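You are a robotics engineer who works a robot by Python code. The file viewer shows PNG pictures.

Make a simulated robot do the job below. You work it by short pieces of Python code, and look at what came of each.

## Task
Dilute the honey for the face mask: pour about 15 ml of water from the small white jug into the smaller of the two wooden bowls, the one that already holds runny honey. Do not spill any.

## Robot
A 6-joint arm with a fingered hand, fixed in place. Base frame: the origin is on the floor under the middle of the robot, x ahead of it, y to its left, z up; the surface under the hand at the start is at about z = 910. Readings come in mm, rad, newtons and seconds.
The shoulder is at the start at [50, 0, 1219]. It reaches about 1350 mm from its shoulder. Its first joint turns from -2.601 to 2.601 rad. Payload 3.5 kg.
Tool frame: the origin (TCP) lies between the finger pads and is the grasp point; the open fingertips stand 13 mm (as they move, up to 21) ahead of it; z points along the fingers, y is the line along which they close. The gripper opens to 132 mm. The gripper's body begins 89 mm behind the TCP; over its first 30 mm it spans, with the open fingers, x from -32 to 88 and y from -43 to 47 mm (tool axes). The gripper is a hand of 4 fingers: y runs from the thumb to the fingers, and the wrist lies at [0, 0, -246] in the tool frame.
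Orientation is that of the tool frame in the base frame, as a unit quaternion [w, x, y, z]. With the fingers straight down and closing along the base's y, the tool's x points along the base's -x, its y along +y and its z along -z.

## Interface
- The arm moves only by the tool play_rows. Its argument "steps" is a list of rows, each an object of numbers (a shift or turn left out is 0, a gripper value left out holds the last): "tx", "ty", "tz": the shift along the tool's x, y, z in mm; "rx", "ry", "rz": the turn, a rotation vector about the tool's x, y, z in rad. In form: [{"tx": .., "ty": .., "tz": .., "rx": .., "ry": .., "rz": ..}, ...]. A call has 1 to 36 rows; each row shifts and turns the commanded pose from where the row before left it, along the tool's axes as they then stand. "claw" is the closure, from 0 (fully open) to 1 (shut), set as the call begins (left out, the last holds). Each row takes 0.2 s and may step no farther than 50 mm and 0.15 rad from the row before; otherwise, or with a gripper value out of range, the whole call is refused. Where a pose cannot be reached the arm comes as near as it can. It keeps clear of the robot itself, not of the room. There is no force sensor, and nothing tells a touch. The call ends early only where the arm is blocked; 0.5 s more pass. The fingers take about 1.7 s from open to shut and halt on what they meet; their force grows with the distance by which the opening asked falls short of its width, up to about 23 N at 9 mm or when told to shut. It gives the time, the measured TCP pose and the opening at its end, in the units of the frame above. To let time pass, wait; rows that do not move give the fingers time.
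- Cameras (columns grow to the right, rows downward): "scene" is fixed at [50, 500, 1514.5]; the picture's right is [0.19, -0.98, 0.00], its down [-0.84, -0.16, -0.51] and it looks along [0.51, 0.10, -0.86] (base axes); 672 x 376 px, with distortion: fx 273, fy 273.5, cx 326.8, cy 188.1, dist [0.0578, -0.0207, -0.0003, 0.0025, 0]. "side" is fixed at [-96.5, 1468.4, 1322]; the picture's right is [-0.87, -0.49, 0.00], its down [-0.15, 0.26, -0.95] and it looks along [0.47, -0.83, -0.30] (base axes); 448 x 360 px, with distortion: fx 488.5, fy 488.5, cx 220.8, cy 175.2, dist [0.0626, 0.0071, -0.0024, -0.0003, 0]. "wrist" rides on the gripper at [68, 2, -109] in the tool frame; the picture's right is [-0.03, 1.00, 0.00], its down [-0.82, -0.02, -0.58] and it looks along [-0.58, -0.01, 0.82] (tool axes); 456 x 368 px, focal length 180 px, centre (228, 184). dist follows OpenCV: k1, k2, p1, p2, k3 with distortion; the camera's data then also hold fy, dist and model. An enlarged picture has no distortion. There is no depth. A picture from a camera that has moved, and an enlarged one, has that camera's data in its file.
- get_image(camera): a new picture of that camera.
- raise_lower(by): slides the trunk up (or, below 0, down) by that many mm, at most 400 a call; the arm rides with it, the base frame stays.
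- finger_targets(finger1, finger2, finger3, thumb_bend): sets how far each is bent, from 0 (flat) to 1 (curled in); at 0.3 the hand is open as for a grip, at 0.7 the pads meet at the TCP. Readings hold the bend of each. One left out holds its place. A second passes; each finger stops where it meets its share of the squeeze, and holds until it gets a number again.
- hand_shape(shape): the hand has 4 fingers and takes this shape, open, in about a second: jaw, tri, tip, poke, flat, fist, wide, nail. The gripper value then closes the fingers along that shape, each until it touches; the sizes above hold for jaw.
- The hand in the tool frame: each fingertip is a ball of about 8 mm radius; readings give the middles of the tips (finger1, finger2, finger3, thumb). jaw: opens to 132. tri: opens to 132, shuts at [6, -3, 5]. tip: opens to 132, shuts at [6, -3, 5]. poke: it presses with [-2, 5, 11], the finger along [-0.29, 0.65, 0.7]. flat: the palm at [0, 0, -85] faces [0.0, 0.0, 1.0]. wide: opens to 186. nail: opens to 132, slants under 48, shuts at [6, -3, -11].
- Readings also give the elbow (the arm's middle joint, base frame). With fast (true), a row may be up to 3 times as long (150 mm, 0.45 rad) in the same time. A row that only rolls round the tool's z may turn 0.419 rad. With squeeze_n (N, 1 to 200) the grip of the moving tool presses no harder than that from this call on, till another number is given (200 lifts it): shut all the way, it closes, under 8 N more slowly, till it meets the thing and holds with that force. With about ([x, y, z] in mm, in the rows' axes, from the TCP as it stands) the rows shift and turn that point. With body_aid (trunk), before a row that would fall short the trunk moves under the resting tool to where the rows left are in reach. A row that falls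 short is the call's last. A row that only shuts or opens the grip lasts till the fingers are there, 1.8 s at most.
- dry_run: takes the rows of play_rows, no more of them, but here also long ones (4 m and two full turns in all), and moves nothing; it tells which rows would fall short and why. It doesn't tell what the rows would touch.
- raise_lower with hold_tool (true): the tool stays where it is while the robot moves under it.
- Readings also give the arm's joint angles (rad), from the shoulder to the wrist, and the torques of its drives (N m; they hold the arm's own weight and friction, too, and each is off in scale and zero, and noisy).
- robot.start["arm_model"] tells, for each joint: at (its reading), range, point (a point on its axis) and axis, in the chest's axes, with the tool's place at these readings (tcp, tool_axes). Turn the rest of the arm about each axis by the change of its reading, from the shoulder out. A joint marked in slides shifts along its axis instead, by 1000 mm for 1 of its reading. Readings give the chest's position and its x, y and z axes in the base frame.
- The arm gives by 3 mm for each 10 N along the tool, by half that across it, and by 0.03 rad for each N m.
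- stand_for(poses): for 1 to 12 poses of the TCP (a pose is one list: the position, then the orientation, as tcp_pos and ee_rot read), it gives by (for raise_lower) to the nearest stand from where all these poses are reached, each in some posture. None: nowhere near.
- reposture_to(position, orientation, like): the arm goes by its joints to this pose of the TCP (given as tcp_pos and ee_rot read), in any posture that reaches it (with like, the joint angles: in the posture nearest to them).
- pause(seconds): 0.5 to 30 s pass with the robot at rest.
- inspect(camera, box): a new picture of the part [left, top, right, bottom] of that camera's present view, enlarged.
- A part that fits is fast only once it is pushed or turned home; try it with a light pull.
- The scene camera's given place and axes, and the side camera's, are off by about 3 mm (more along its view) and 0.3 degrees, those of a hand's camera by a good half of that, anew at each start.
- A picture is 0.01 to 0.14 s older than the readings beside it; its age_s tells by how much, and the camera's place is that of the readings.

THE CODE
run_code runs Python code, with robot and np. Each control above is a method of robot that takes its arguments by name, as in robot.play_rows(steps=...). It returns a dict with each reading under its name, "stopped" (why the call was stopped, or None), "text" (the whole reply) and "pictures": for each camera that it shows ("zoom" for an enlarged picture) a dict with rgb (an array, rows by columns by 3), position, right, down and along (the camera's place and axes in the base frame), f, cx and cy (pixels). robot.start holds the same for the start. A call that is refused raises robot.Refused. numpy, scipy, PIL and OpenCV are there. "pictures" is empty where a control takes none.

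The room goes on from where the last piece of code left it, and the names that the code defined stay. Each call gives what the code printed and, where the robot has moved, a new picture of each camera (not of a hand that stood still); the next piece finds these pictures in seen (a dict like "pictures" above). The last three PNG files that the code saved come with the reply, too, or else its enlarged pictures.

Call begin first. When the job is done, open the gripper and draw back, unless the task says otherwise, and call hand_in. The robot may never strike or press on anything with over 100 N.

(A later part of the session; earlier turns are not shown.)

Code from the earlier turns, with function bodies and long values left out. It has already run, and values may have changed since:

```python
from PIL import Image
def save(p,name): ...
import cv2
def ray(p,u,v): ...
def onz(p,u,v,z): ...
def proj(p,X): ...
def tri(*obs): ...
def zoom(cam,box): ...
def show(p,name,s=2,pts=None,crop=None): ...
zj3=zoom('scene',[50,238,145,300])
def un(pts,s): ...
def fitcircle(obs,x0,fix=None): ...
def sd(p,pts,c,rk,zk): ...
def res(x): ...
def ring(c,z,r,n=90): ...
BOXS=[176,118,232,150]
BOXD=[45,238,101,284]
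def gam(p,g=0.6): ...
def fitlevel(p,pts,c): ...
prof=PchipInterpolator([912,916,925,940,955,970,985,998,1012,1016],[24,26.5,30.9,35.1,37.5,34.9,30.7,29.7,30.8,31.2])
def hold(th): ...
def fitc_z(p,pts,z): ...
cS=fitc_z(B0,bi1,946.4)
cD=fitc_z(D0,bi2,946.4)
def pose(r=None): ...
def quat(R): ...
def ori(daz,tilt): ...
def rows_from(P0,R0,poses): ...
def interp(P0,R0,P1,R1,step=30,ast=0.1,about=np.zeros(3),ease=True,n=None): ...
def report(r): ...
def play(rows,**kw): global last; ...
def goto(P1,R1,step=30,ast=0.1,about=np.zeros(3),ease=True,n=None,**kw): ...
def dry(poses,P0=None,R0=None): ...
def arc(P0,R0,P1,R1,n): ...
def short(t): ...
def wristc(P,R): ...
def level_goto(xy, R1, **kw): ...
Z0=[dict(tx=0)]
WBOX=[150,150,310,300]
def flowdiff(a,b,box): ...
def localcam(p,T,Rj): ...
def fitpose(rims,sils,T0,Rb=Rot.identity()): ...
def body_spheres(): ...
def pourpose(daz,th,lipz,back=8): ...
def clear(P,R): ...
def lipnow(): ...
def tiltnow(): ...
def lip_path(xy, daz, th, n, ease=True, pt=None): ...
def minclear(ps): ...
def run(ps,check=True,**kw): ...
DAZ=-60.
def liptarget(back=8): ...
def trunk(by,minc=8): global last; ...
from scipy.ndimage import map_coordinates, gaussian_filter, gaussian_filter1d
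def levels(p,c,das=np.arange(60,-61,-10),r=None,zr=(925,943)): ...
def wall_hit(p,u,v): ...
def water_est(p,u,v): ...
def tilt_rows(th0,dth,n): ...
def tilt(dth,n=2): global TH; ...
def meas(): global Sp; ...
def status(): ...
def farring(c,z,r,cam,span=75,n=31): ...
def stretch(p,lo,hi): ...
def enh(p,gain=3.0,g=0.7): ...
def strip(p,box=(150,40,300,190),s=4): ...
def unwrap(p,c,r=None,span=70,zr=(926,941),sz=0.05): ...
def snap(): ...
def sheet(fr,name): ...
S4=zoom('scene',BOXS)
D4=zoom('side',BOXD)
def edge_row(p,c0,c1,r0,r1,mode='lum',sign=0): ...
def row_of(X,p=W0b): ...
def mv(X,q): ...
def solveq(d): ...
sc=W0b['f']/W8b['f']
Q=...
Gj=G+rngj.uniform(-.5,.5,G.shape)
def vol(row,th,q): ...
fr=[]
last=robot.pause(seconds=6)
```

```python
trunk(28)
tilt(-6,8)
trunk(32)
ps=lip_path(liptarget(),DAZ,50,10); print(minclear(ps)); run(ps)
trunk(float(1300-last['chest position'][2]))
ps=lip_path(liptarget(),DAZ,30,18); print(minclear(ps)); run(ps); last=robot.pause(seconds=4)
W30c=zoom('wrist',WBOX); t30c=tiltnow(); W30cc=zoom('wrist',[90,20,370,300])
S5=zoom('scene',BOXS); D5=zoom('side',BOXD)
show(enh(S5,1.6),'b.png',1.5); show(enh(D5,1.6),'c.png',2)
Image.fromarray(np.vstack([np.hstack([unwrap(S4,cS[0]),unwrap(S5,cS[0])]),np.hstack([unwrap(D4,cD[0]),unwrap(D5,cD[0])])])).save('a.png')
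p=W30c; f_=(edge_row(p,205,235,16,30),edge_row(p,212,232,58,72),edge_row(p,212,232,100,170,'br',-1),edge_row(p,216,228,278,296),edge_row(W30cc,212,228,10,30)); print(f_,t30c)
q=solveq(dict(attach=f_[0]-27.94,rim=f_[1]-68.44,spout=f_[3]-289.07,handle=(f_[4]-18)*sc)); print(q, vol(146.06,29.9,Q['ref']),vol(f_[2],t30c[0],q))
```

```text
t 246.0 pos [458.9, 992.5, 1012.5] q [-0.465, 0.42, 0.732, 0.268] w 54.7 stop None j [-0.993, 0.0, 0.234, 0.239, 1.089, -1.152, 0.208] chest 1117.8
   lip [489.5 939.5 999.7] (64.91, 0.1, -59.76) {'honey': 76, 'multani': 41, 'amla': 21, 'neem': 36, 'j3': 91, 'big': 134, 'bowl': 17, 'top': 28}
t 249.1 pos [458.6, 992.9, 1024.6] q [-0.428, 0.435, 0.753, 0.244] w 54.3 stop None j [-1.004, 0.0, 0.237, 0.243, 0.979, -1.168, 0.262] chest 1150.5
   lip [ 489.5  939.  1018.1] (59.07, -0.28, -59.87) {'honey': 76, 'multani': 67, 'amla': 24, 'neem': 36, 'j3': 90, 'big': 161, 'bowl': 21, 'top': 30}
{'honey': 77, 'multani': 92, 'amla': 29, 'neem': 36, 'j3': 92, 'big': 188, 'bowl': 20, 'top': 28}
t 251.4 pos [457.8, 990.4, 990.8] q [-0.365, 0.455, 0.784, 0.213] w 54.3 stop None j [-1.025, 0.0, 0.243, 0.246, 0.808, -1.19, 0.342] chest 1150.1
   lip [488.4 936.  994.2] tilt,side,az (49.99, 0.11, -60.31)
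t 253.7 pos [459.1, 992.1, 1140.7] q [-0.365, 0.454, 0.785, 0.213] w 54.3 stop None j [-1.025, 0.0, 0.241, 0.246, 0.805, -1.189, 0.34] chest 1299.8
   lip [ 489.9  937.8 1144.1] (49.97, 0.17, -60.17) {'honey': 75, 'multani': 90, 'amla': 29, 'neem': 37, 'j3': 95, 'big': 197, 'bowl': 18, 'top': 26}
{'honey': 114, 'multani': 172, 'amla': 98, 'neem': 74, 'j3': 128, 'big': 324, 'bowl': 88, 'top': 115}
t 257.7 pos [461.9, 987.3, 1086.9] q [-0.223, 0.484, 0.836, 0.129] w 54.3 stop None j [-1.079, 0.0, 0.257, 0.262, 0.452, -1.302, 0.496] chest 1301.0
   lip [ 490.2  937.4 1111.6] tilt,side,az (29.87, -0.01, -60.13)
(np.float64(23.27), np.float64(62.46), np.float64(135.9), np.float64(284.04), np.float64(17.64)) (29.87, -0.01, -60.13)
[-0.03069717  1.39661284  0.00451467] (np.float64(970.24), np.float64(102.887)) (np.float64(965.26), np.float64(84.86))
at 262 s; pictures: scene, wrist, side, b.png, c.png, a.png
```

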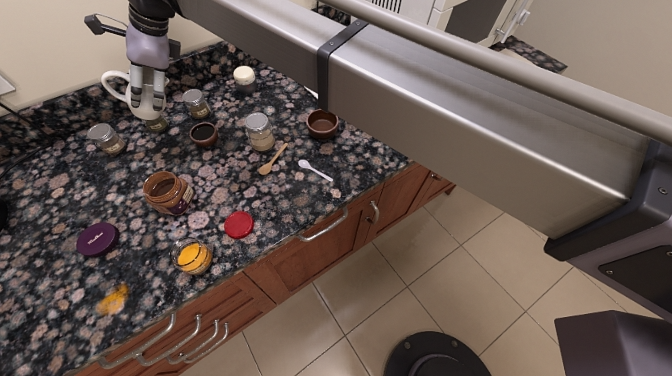

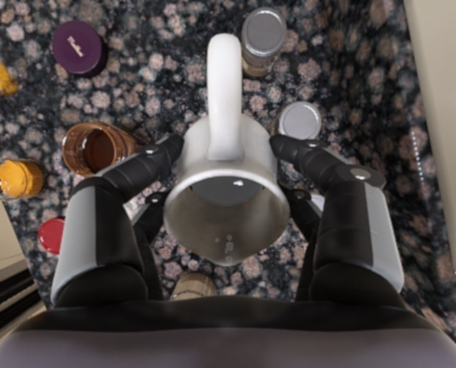

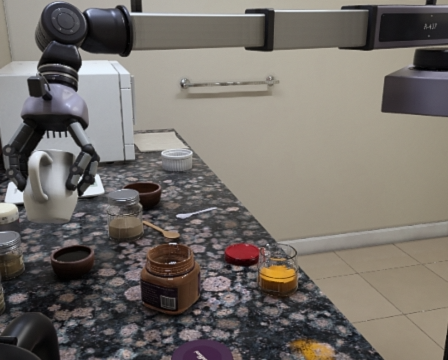

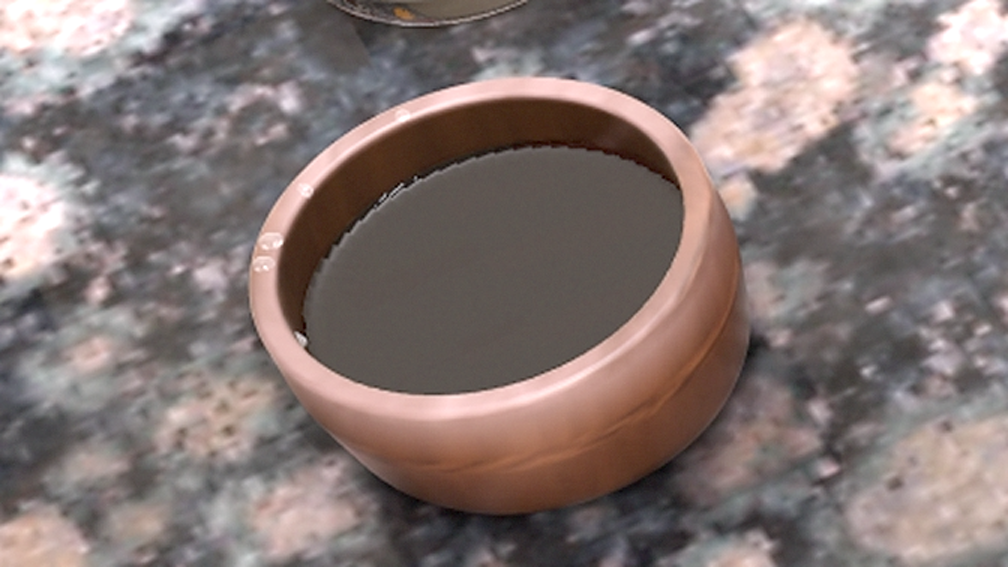

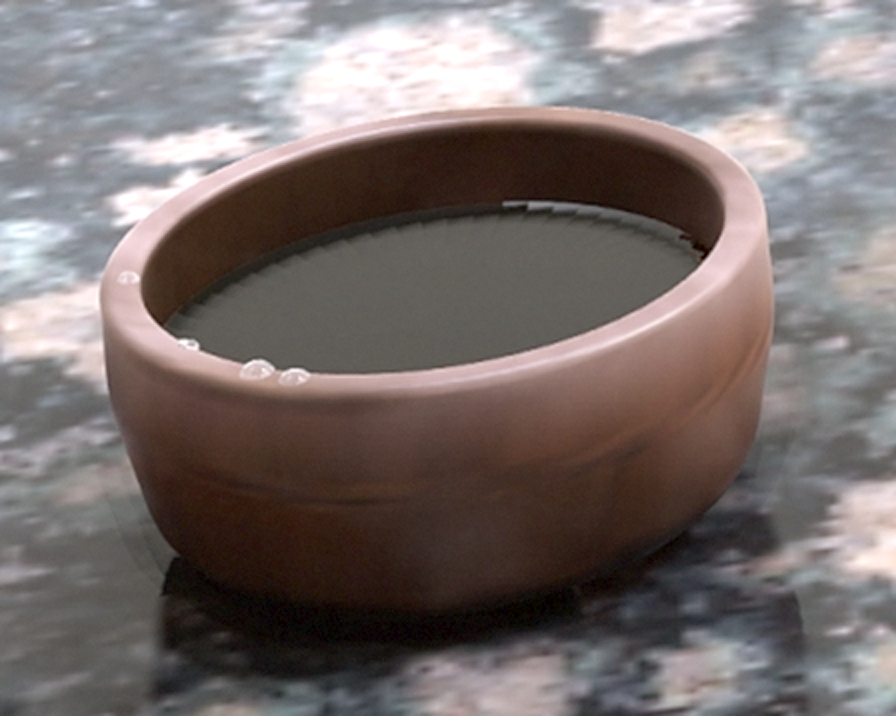

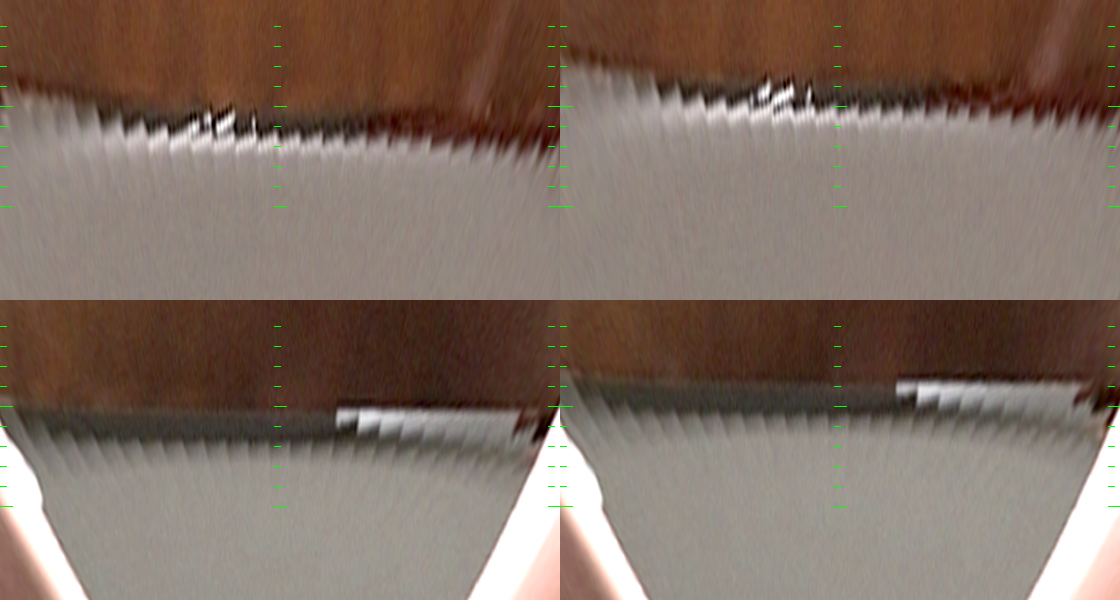

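```python
ps=lip_path([108.2,943.5],-52.5,30,34,pt=np.zeros(3)); print(minclear(ps))
if run(ps):
    ps=lip_path([108.2,943.5],-52.5,0,22,pt=np.zeros(3)); print(minclear(ps))
    if run(ps):
        last=robot.raise_lower(by=float(974-pose()[0][2])); report(last); print(tiltnow())
        Z9=zoom('side',[243,235,321,355]); show(Z9,'c.png',2.5,[ring([109.6,941.8],z,r) for z,r in ((914,25.5),(1015,31))])
```

```text
{'honey': 34, 'multani': 172, 'amla': 99, 'neem': 76, 'j3': 128, 'big': 328, 'bowl': 89, 'top': 117}
t 268.8 pos [108.5, 942.3, 1086.8] q [-0.23, 0.428, 0.867, 0.115] w 54.5 stop None j [-1.415, 0.0, 0.185, 0.188, 0.391, -1.218, 0.691] chest 1301.4
   lip [ 143.1  896.5 1111.6] tilt,side,az (29.79, 0.14, -52.59)
{'honey': 110, 'multani': 360, 'amla': 397, 'neem': 348, 'j3': 311, 'big': 490, 'bowl': 315, 'top': 87}
t 273.3 pos [105.9, 943.3, 1055.1] q [-0.003, 0.442, 0.897, 0.002] w 54.1 stop None j [-1.51, 0.0, 0.23, 0.234, 0.003, -1.566, 0.853] chest 1301.6
   lip [ 128.7  913.1 1104.8] tilt,side,az (0.41, 0.05, -52.46)
t 274.8 pos [105.7, 942.8, 973.5] q [-0.003, 0.442, 0.897, 0.002] w 54.1 stop None j [-1.51, 0.0, 0.23, 0.234, 0.005, -1.566, 0.853] chest 1219.3
(0.41, 0.05, -52.46)
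at 275 s; pictures: scene, wrist, side, c.png
```

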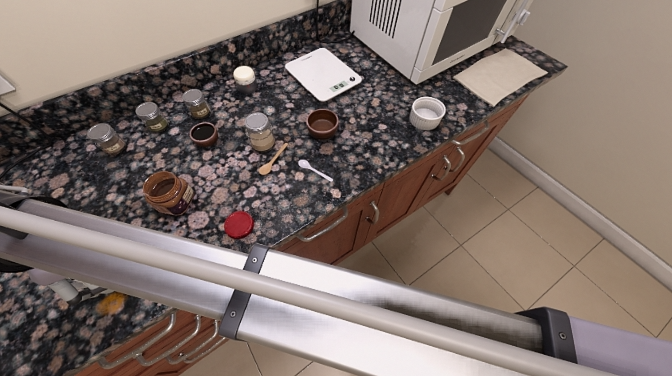

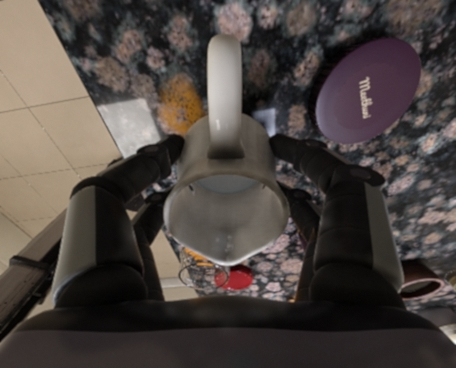

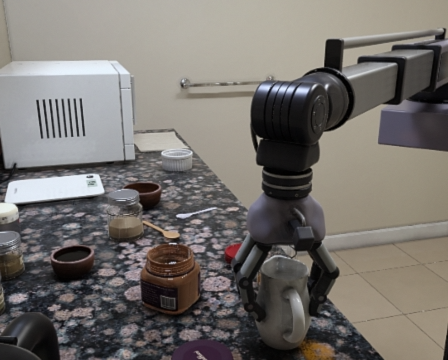

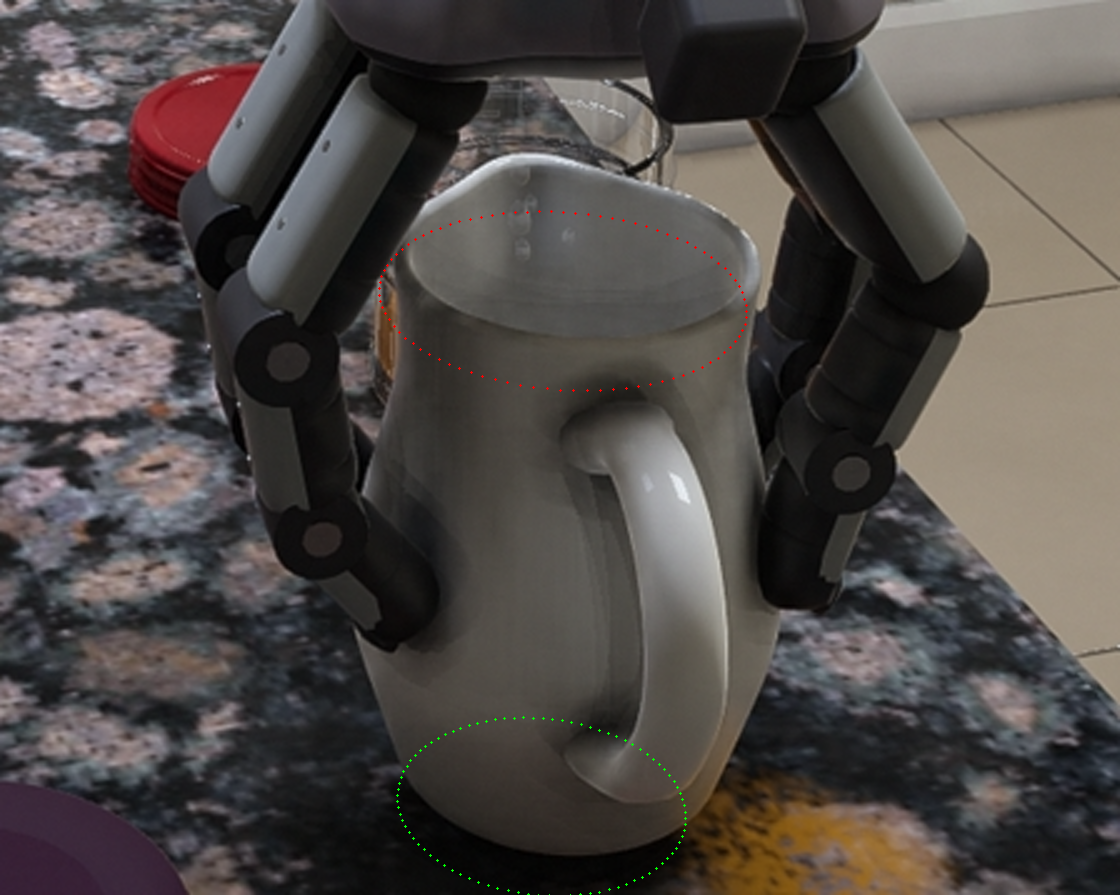

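```python
def jugrow():
    z=zoom('side',[243,235,321,355]); w=zoom('wrist',WBOX)
    return z,w,edge_row(z,250,262,150,190,'lum',1),edge_row(z,200,212,55,95,'lum',1),edge_row(w,216,228,272,300)
print(jugrow()[2:])
for b in (-6,-2,-2,-1.5):
    last=robot.raise_lower(by=b); z,w,*e=jugrow(); print(last['tcp_pos'],last['chest position'][2],last['gripper_width'],last['stopped'],e)
show(z,'c.png',2.5,[ring([109.6,941.8],zz,r) for zz,r in ((914,25.5),(1015,31))])
```

```text
(np.float64(166.31), np.float64(61.12), np.float64(283.03))
[106.7, 942.8, 966.4] 1212.6 54.1 None [np.float64(181.1), np.float64(71.31), np.float64(283.03)]
[105.5, 943.7, 965.1] 1210.9 54.1 None [np.float64(184.69), np.float64(77.71), np.float64(283.03)]
[106.9, 943.0, 964.7] 1209.6 54.4 None [np.float64(186.59), np.float64(78.49), np.float64(285.04)]
[106.8, 942.7, 964.4] 1208.7 54.4 None [np.float64(186.3), np.float64(78.42), np.float64(286.16)]
at 277 s; pictures: scene, wrist, side, c.png
```

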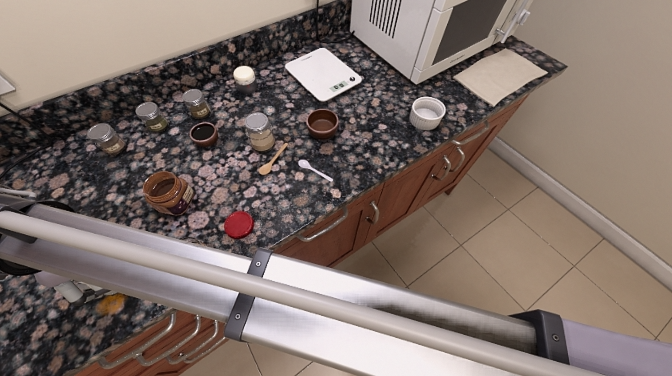

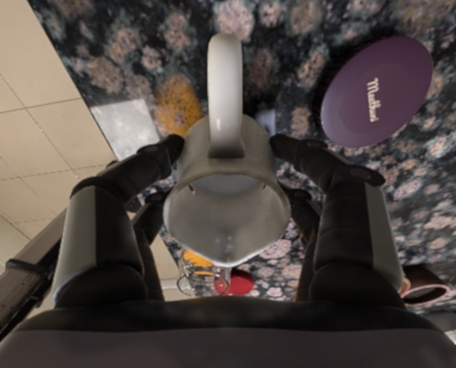

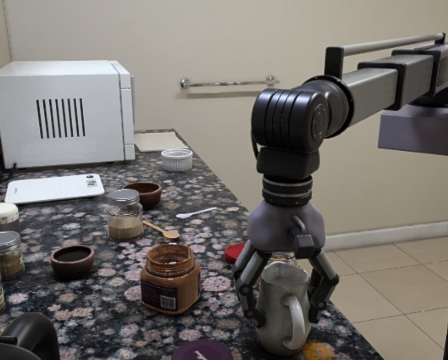

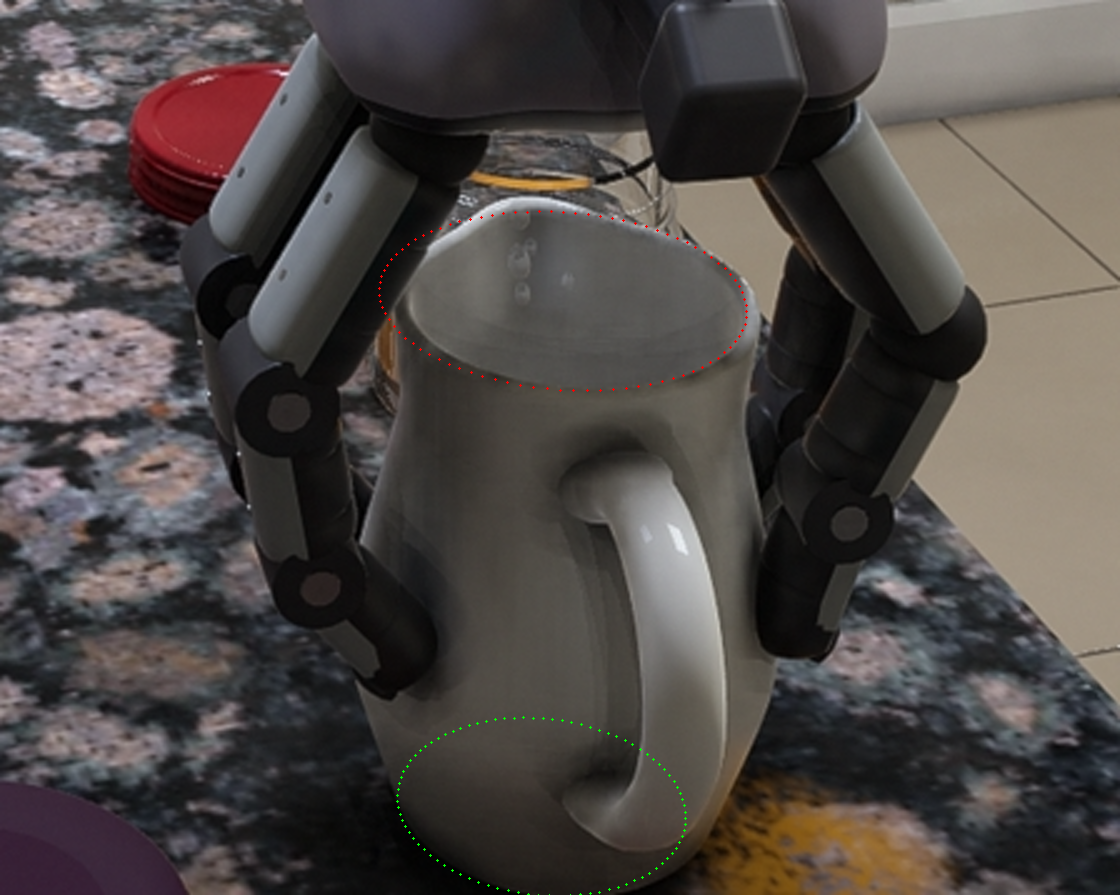

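```python
last=robot.raise_lower(by=0.5)
play(Z0*4,claw=1,squeeze_n=5); report(last)
play(Z0*7,claw=0.1,squeeze_n=200); report(last); print(last['fingertips'])
if last['gripper_width']>100:
    last=robot.raise_lower(by=float(1300-last['chest position'][2])); report(last)
```

```text
t 279.1 pos [106.7, 942.7, 963.6] q [-0.005, 0.441, 0.897, 0.003] w 55.9 stop None j [-1.51, 0.0, 0.23, 0.234, 0.005, -1.564, 0.853] chest 1208.6
t 282.2 pos [106.6, 942.9, 961.6] q [-0.003, 0.441, 0.897, 0.002] w 117.6 stop None j [-1.51, 0.0, 0.23, 0.234, 0.005, -1.566, 0.853] chest 1207.4
[[18.1, 67.2, 4.7], [-17.7, 67.6, 4.9], [-18.4, -67.3, 4.9], [18.7, -67.6, 4.4]]
t 283.8 pos [106.7, 943.3, 1053.7] q [-0.003, 0.441, 0.897, 0.002] w 117.6 stop None j [-1.51, 0.0, 0.23, 0.234, 0.005, -1.566, 0.853] chest 1300.3
at 284 s; pictures: scene, wrist, side
```

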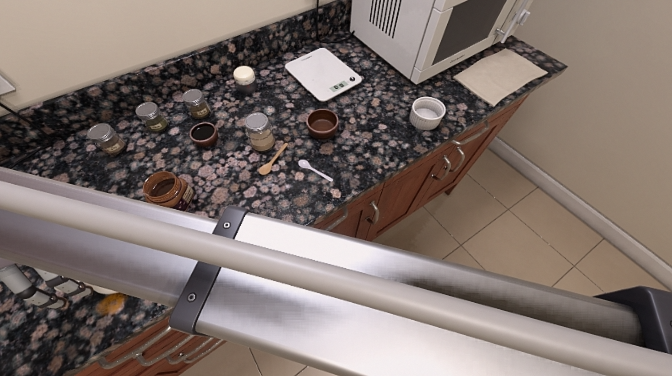

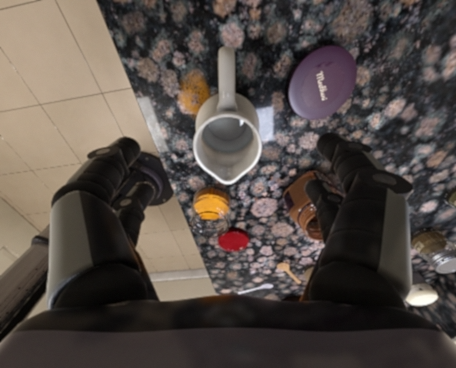

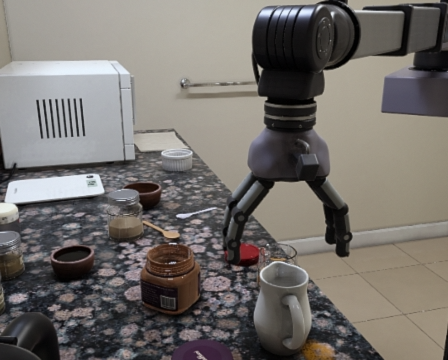

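```python
P0,R0=pose()
a=np.radians(55); ps=arc(P0,R0,np.array([50+760*np.cos(a),760*np.sin(a),P0[2]]),ori(-30,0),22)
if run(ps,claw=0):
    P0,R0=pose(); a=np.radians(22); ps=arc(P0,R0,np.array([50+620*np.cos(a),620*np.sin(a),P0[2]]),ori(-5,0),20); run(ps)
last=robot.pause(seconds=2)
zj5=zoom('scene',[50,238,145,300])
Image.fromarray(np.vstack([cv2.resize(z['rgb'][30:290,150:480],None,fx=2.5,fy=2.5,interpolation=cv2.INTER_CUBIC) for z in (zj3,zj5)])).save('a.png')
Sx=zoom('scene',[160,105,245,165]); show(Sx,'b.png',1.6)
Dx=zoom('side',[20,225,125,305]); show(Dx,'c.png',2)
```

```text
NOT RUN would fall short: row 16 (row 16: the arm can't take that pose from this posture; short by 9.0 mm and 0.0 rad; another posture of the arm reaches the last pose; with body_aid the robot looks for a place from which the rows are in reach)
fingertips at the last pose, as now bent (base frame): [[504.0, 690.0, 1050.0], [535.0, 672.0, 1050.0], [468.0, 556.0, 1051.0], [436.0, 574.0, 1050.0]]
at 286 s; pictures: scene, wrist, side, a.png, b.png, c.png
```

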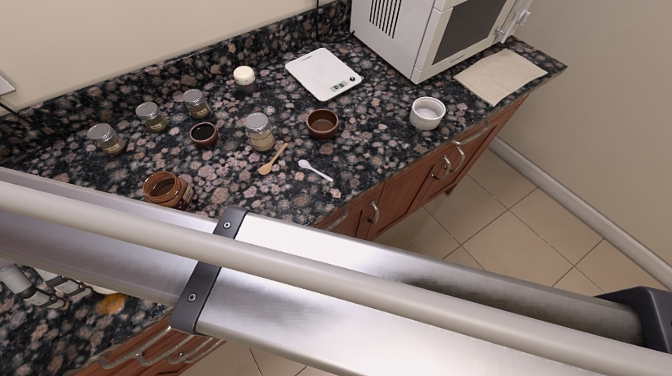

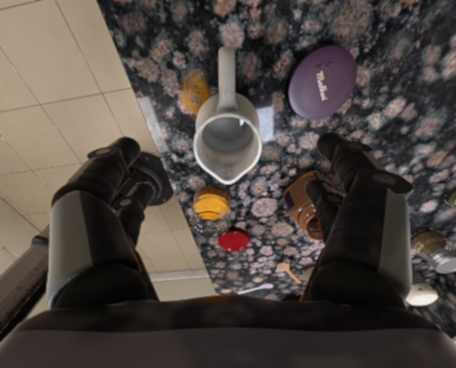

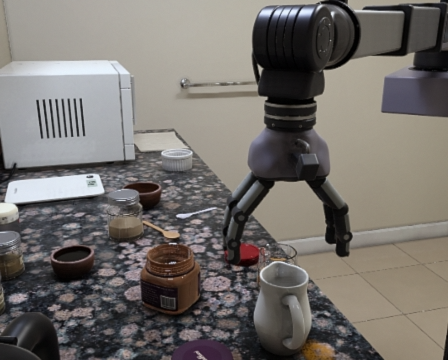

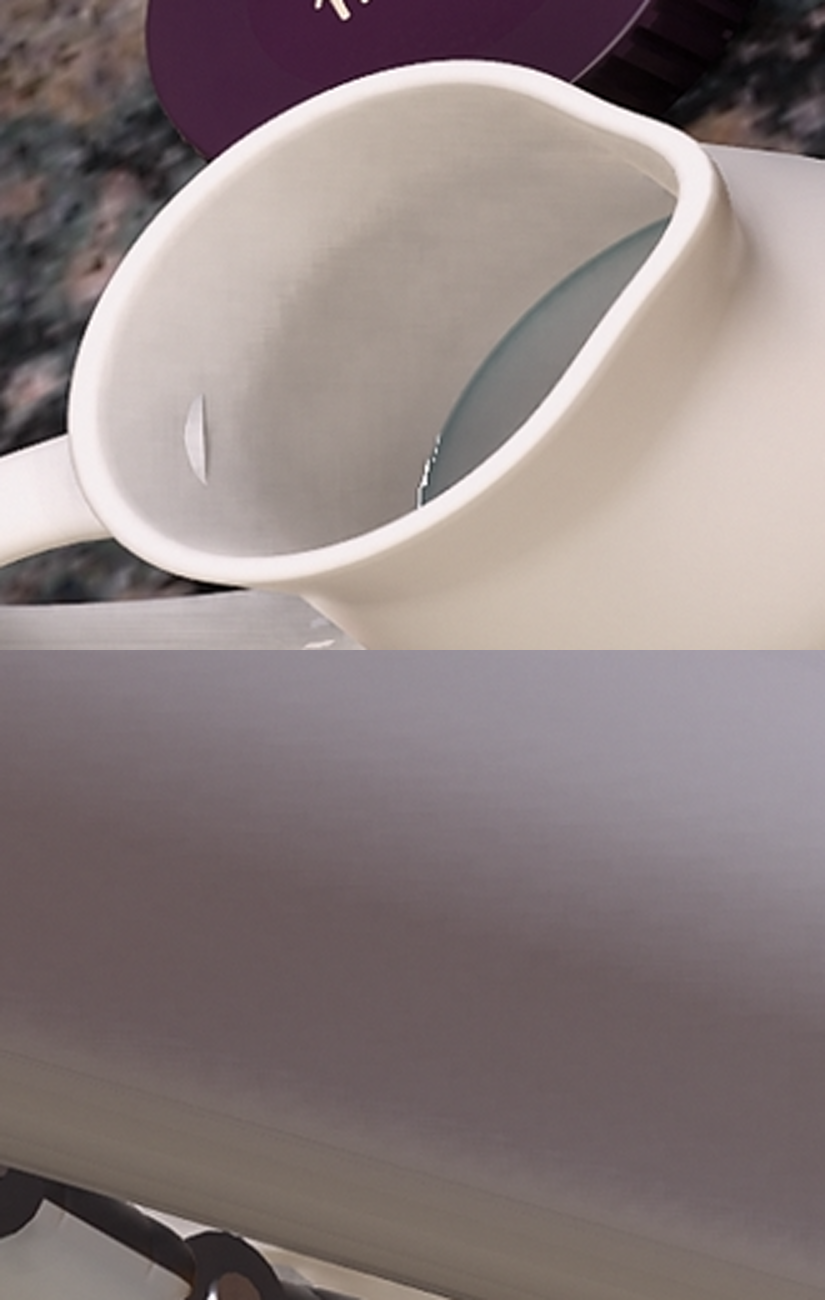

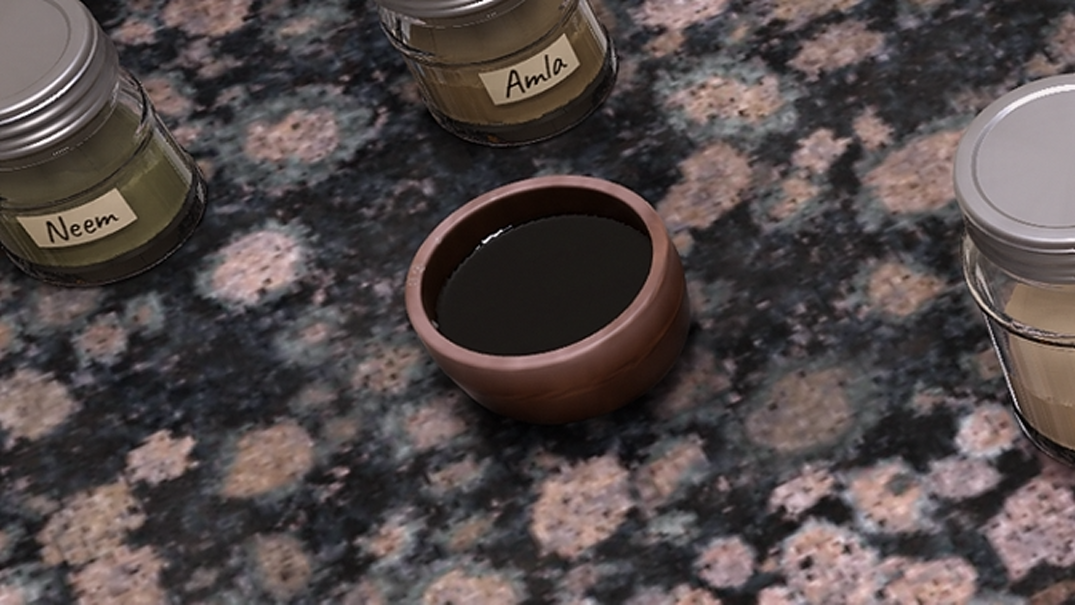

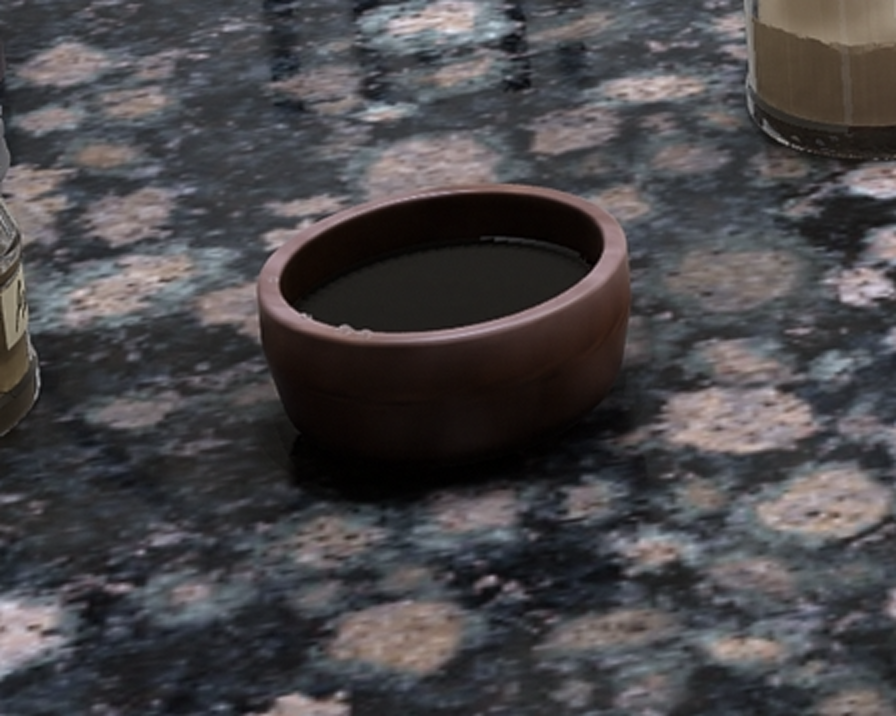

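```python
def swing(az,r,daz):
    P0,R0=pose(); a=np.radians(az)
    for n in (24,26,28,21,30,33):
        ps=arc(P0,R0,np.array([50+r*np.cos(a),r*np.sin(a),P0[2]]),ori(daz,0),n)
        if dry(ps).startswith('every'): return run(ps,check=False,claw=0)
    print('no way found'); return False
if swing(55,760,-30): swing(22,620,-5)
last=robot.pause(seconds=2)
zj5=zoom('scene',[50,238,145,300])
Image.fromarray(np.vstack([cv2.resize(z['rgb'][30:290,150:480],None,fx=2.5,fy=2.5,interpolation=cv2.INTER_CUBIC) for z in (zj3,zj5)])).save('a.png')
```

```text
t 290.9 pos [485.7, 623.0, 1054.1] q [0.0, 0.26, 0.966, -0.004] w 131.2 stop None j [-0.962, 0.0, 0.14, 0.143, -0.003, -1.578, -0.084] chest 1300.8
   lip [ 518.1  604.3 1104.2] tilt,side,az (-0.12, -0.44, -30.13)
t 296.0 pos [626.3, 231.2, 1054.7] q [0.0, 0.043, 0.999, 0.003] w 131.2 stop None j [-0.38, 0.0, 0.068, 0.072, 0.005, -1.567, -1.103] chest 1300.8
   lip [ 663.6  227.4 1104.7] tilt,side,az (0.01, 0.34, -4.93)
at 298 s; pictures: scene, wrist, side, a.png
```

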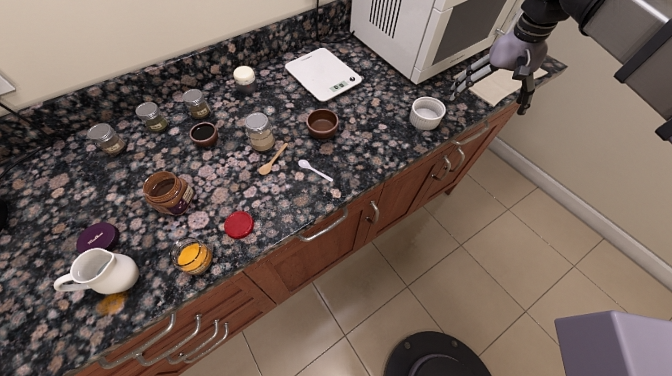

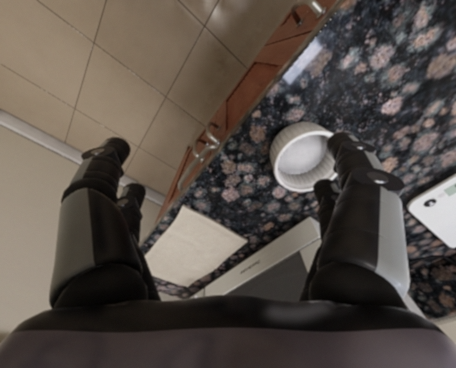

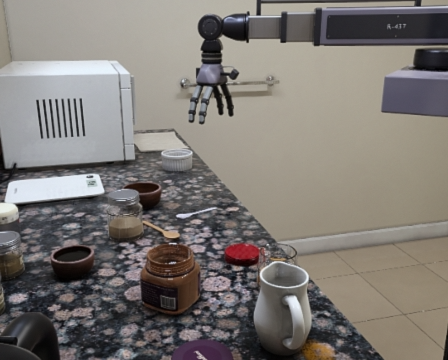

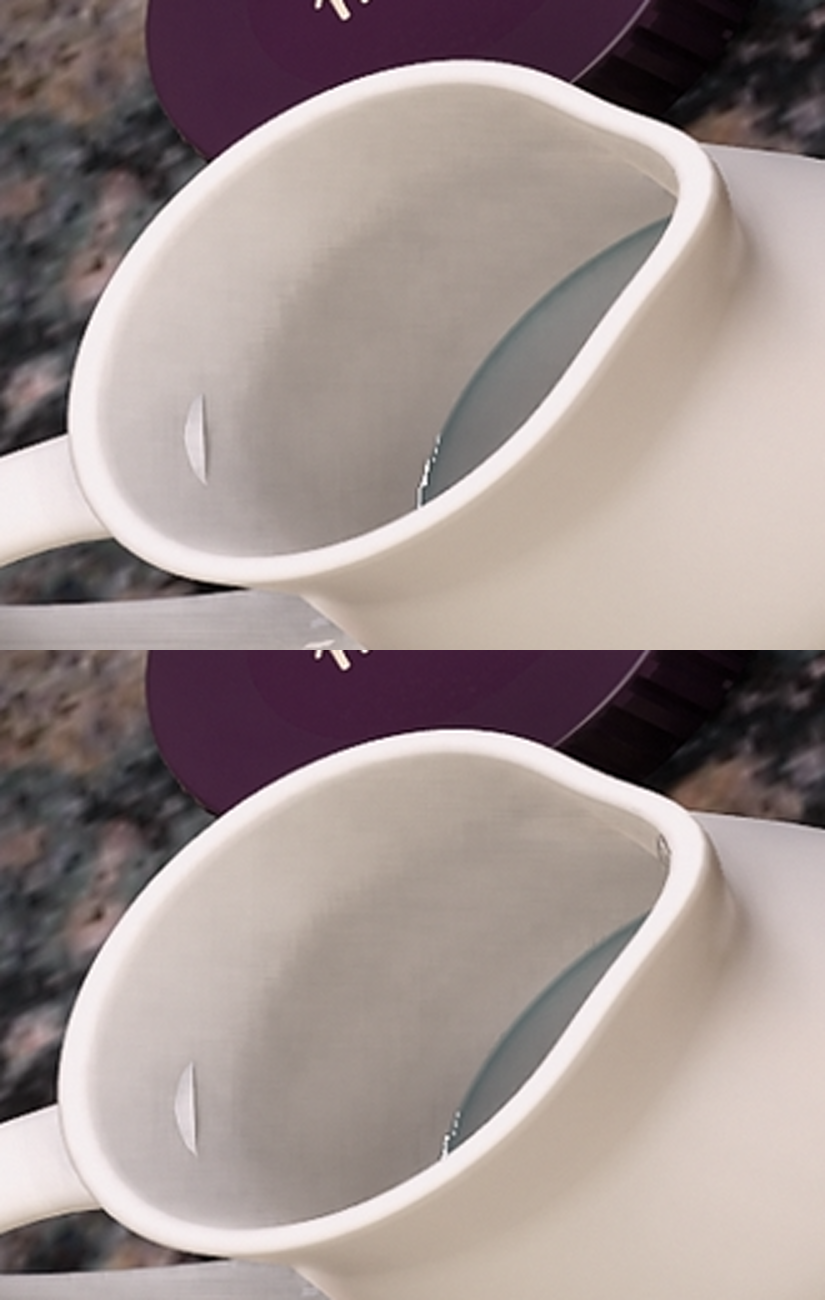

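```python
dx,dy,_=flowdiff(zj3,zj5,[175,150,245,250]); print('shift',dx,dy)
c0=np.array([109.7,942.5]); c1=c0+(onz(zj5,300+dx,157+dy,1015)-onz(zj3,300,157,1015))[:2]; print(c1-c0)
def juglevel(p,c):
    cam=np.array(p['position']); a0=np.arctan2(c[1]-cam[1],c[0]-cam[0]); im=p['rgb'].astype(float); g=gaussian_filter(im[...,0]-im[...,2],0.8); zs=np.arange(942,962,0.05); rr=prof(zs)-3; o=[]
    for da in np.radians(np.arange(-20,21,5)):
        uv=proj(p,np.stack([c[0]+rr*np.cos(a0+da),c[1]+rr*np.sin(a0+da),zs],1)); o.append(zs[np.argmax(gaussian_filter1d(map_coordinates(g,[uv[:,1],uv[:,0]],order=1),6,order=1))])
    return np.array(o)
a_,b_=juglevel(zj3,c0),juglevel(zj5,c1); print(a_,b_)
za,zb=np.median(a_),np.median(b_); print('ml out',((Gj[:,2]<za)&(Gj[:,2]>zb)).sum()/1e3)
```

```text
shift -4 8
[-2.35774452 -0.29486737]
[954.35 954.2  954.15 954.1  954.1  954.05 954.   954.   953.9 ] [949.9  949.9  949.75 949.75 949.7  949.7  949.6  949.55 949.55]
ml out 16.267
at 298 s; pictures: none, as the robot has not moved
```

Request:
hand_in()

```text
Handed in.
```

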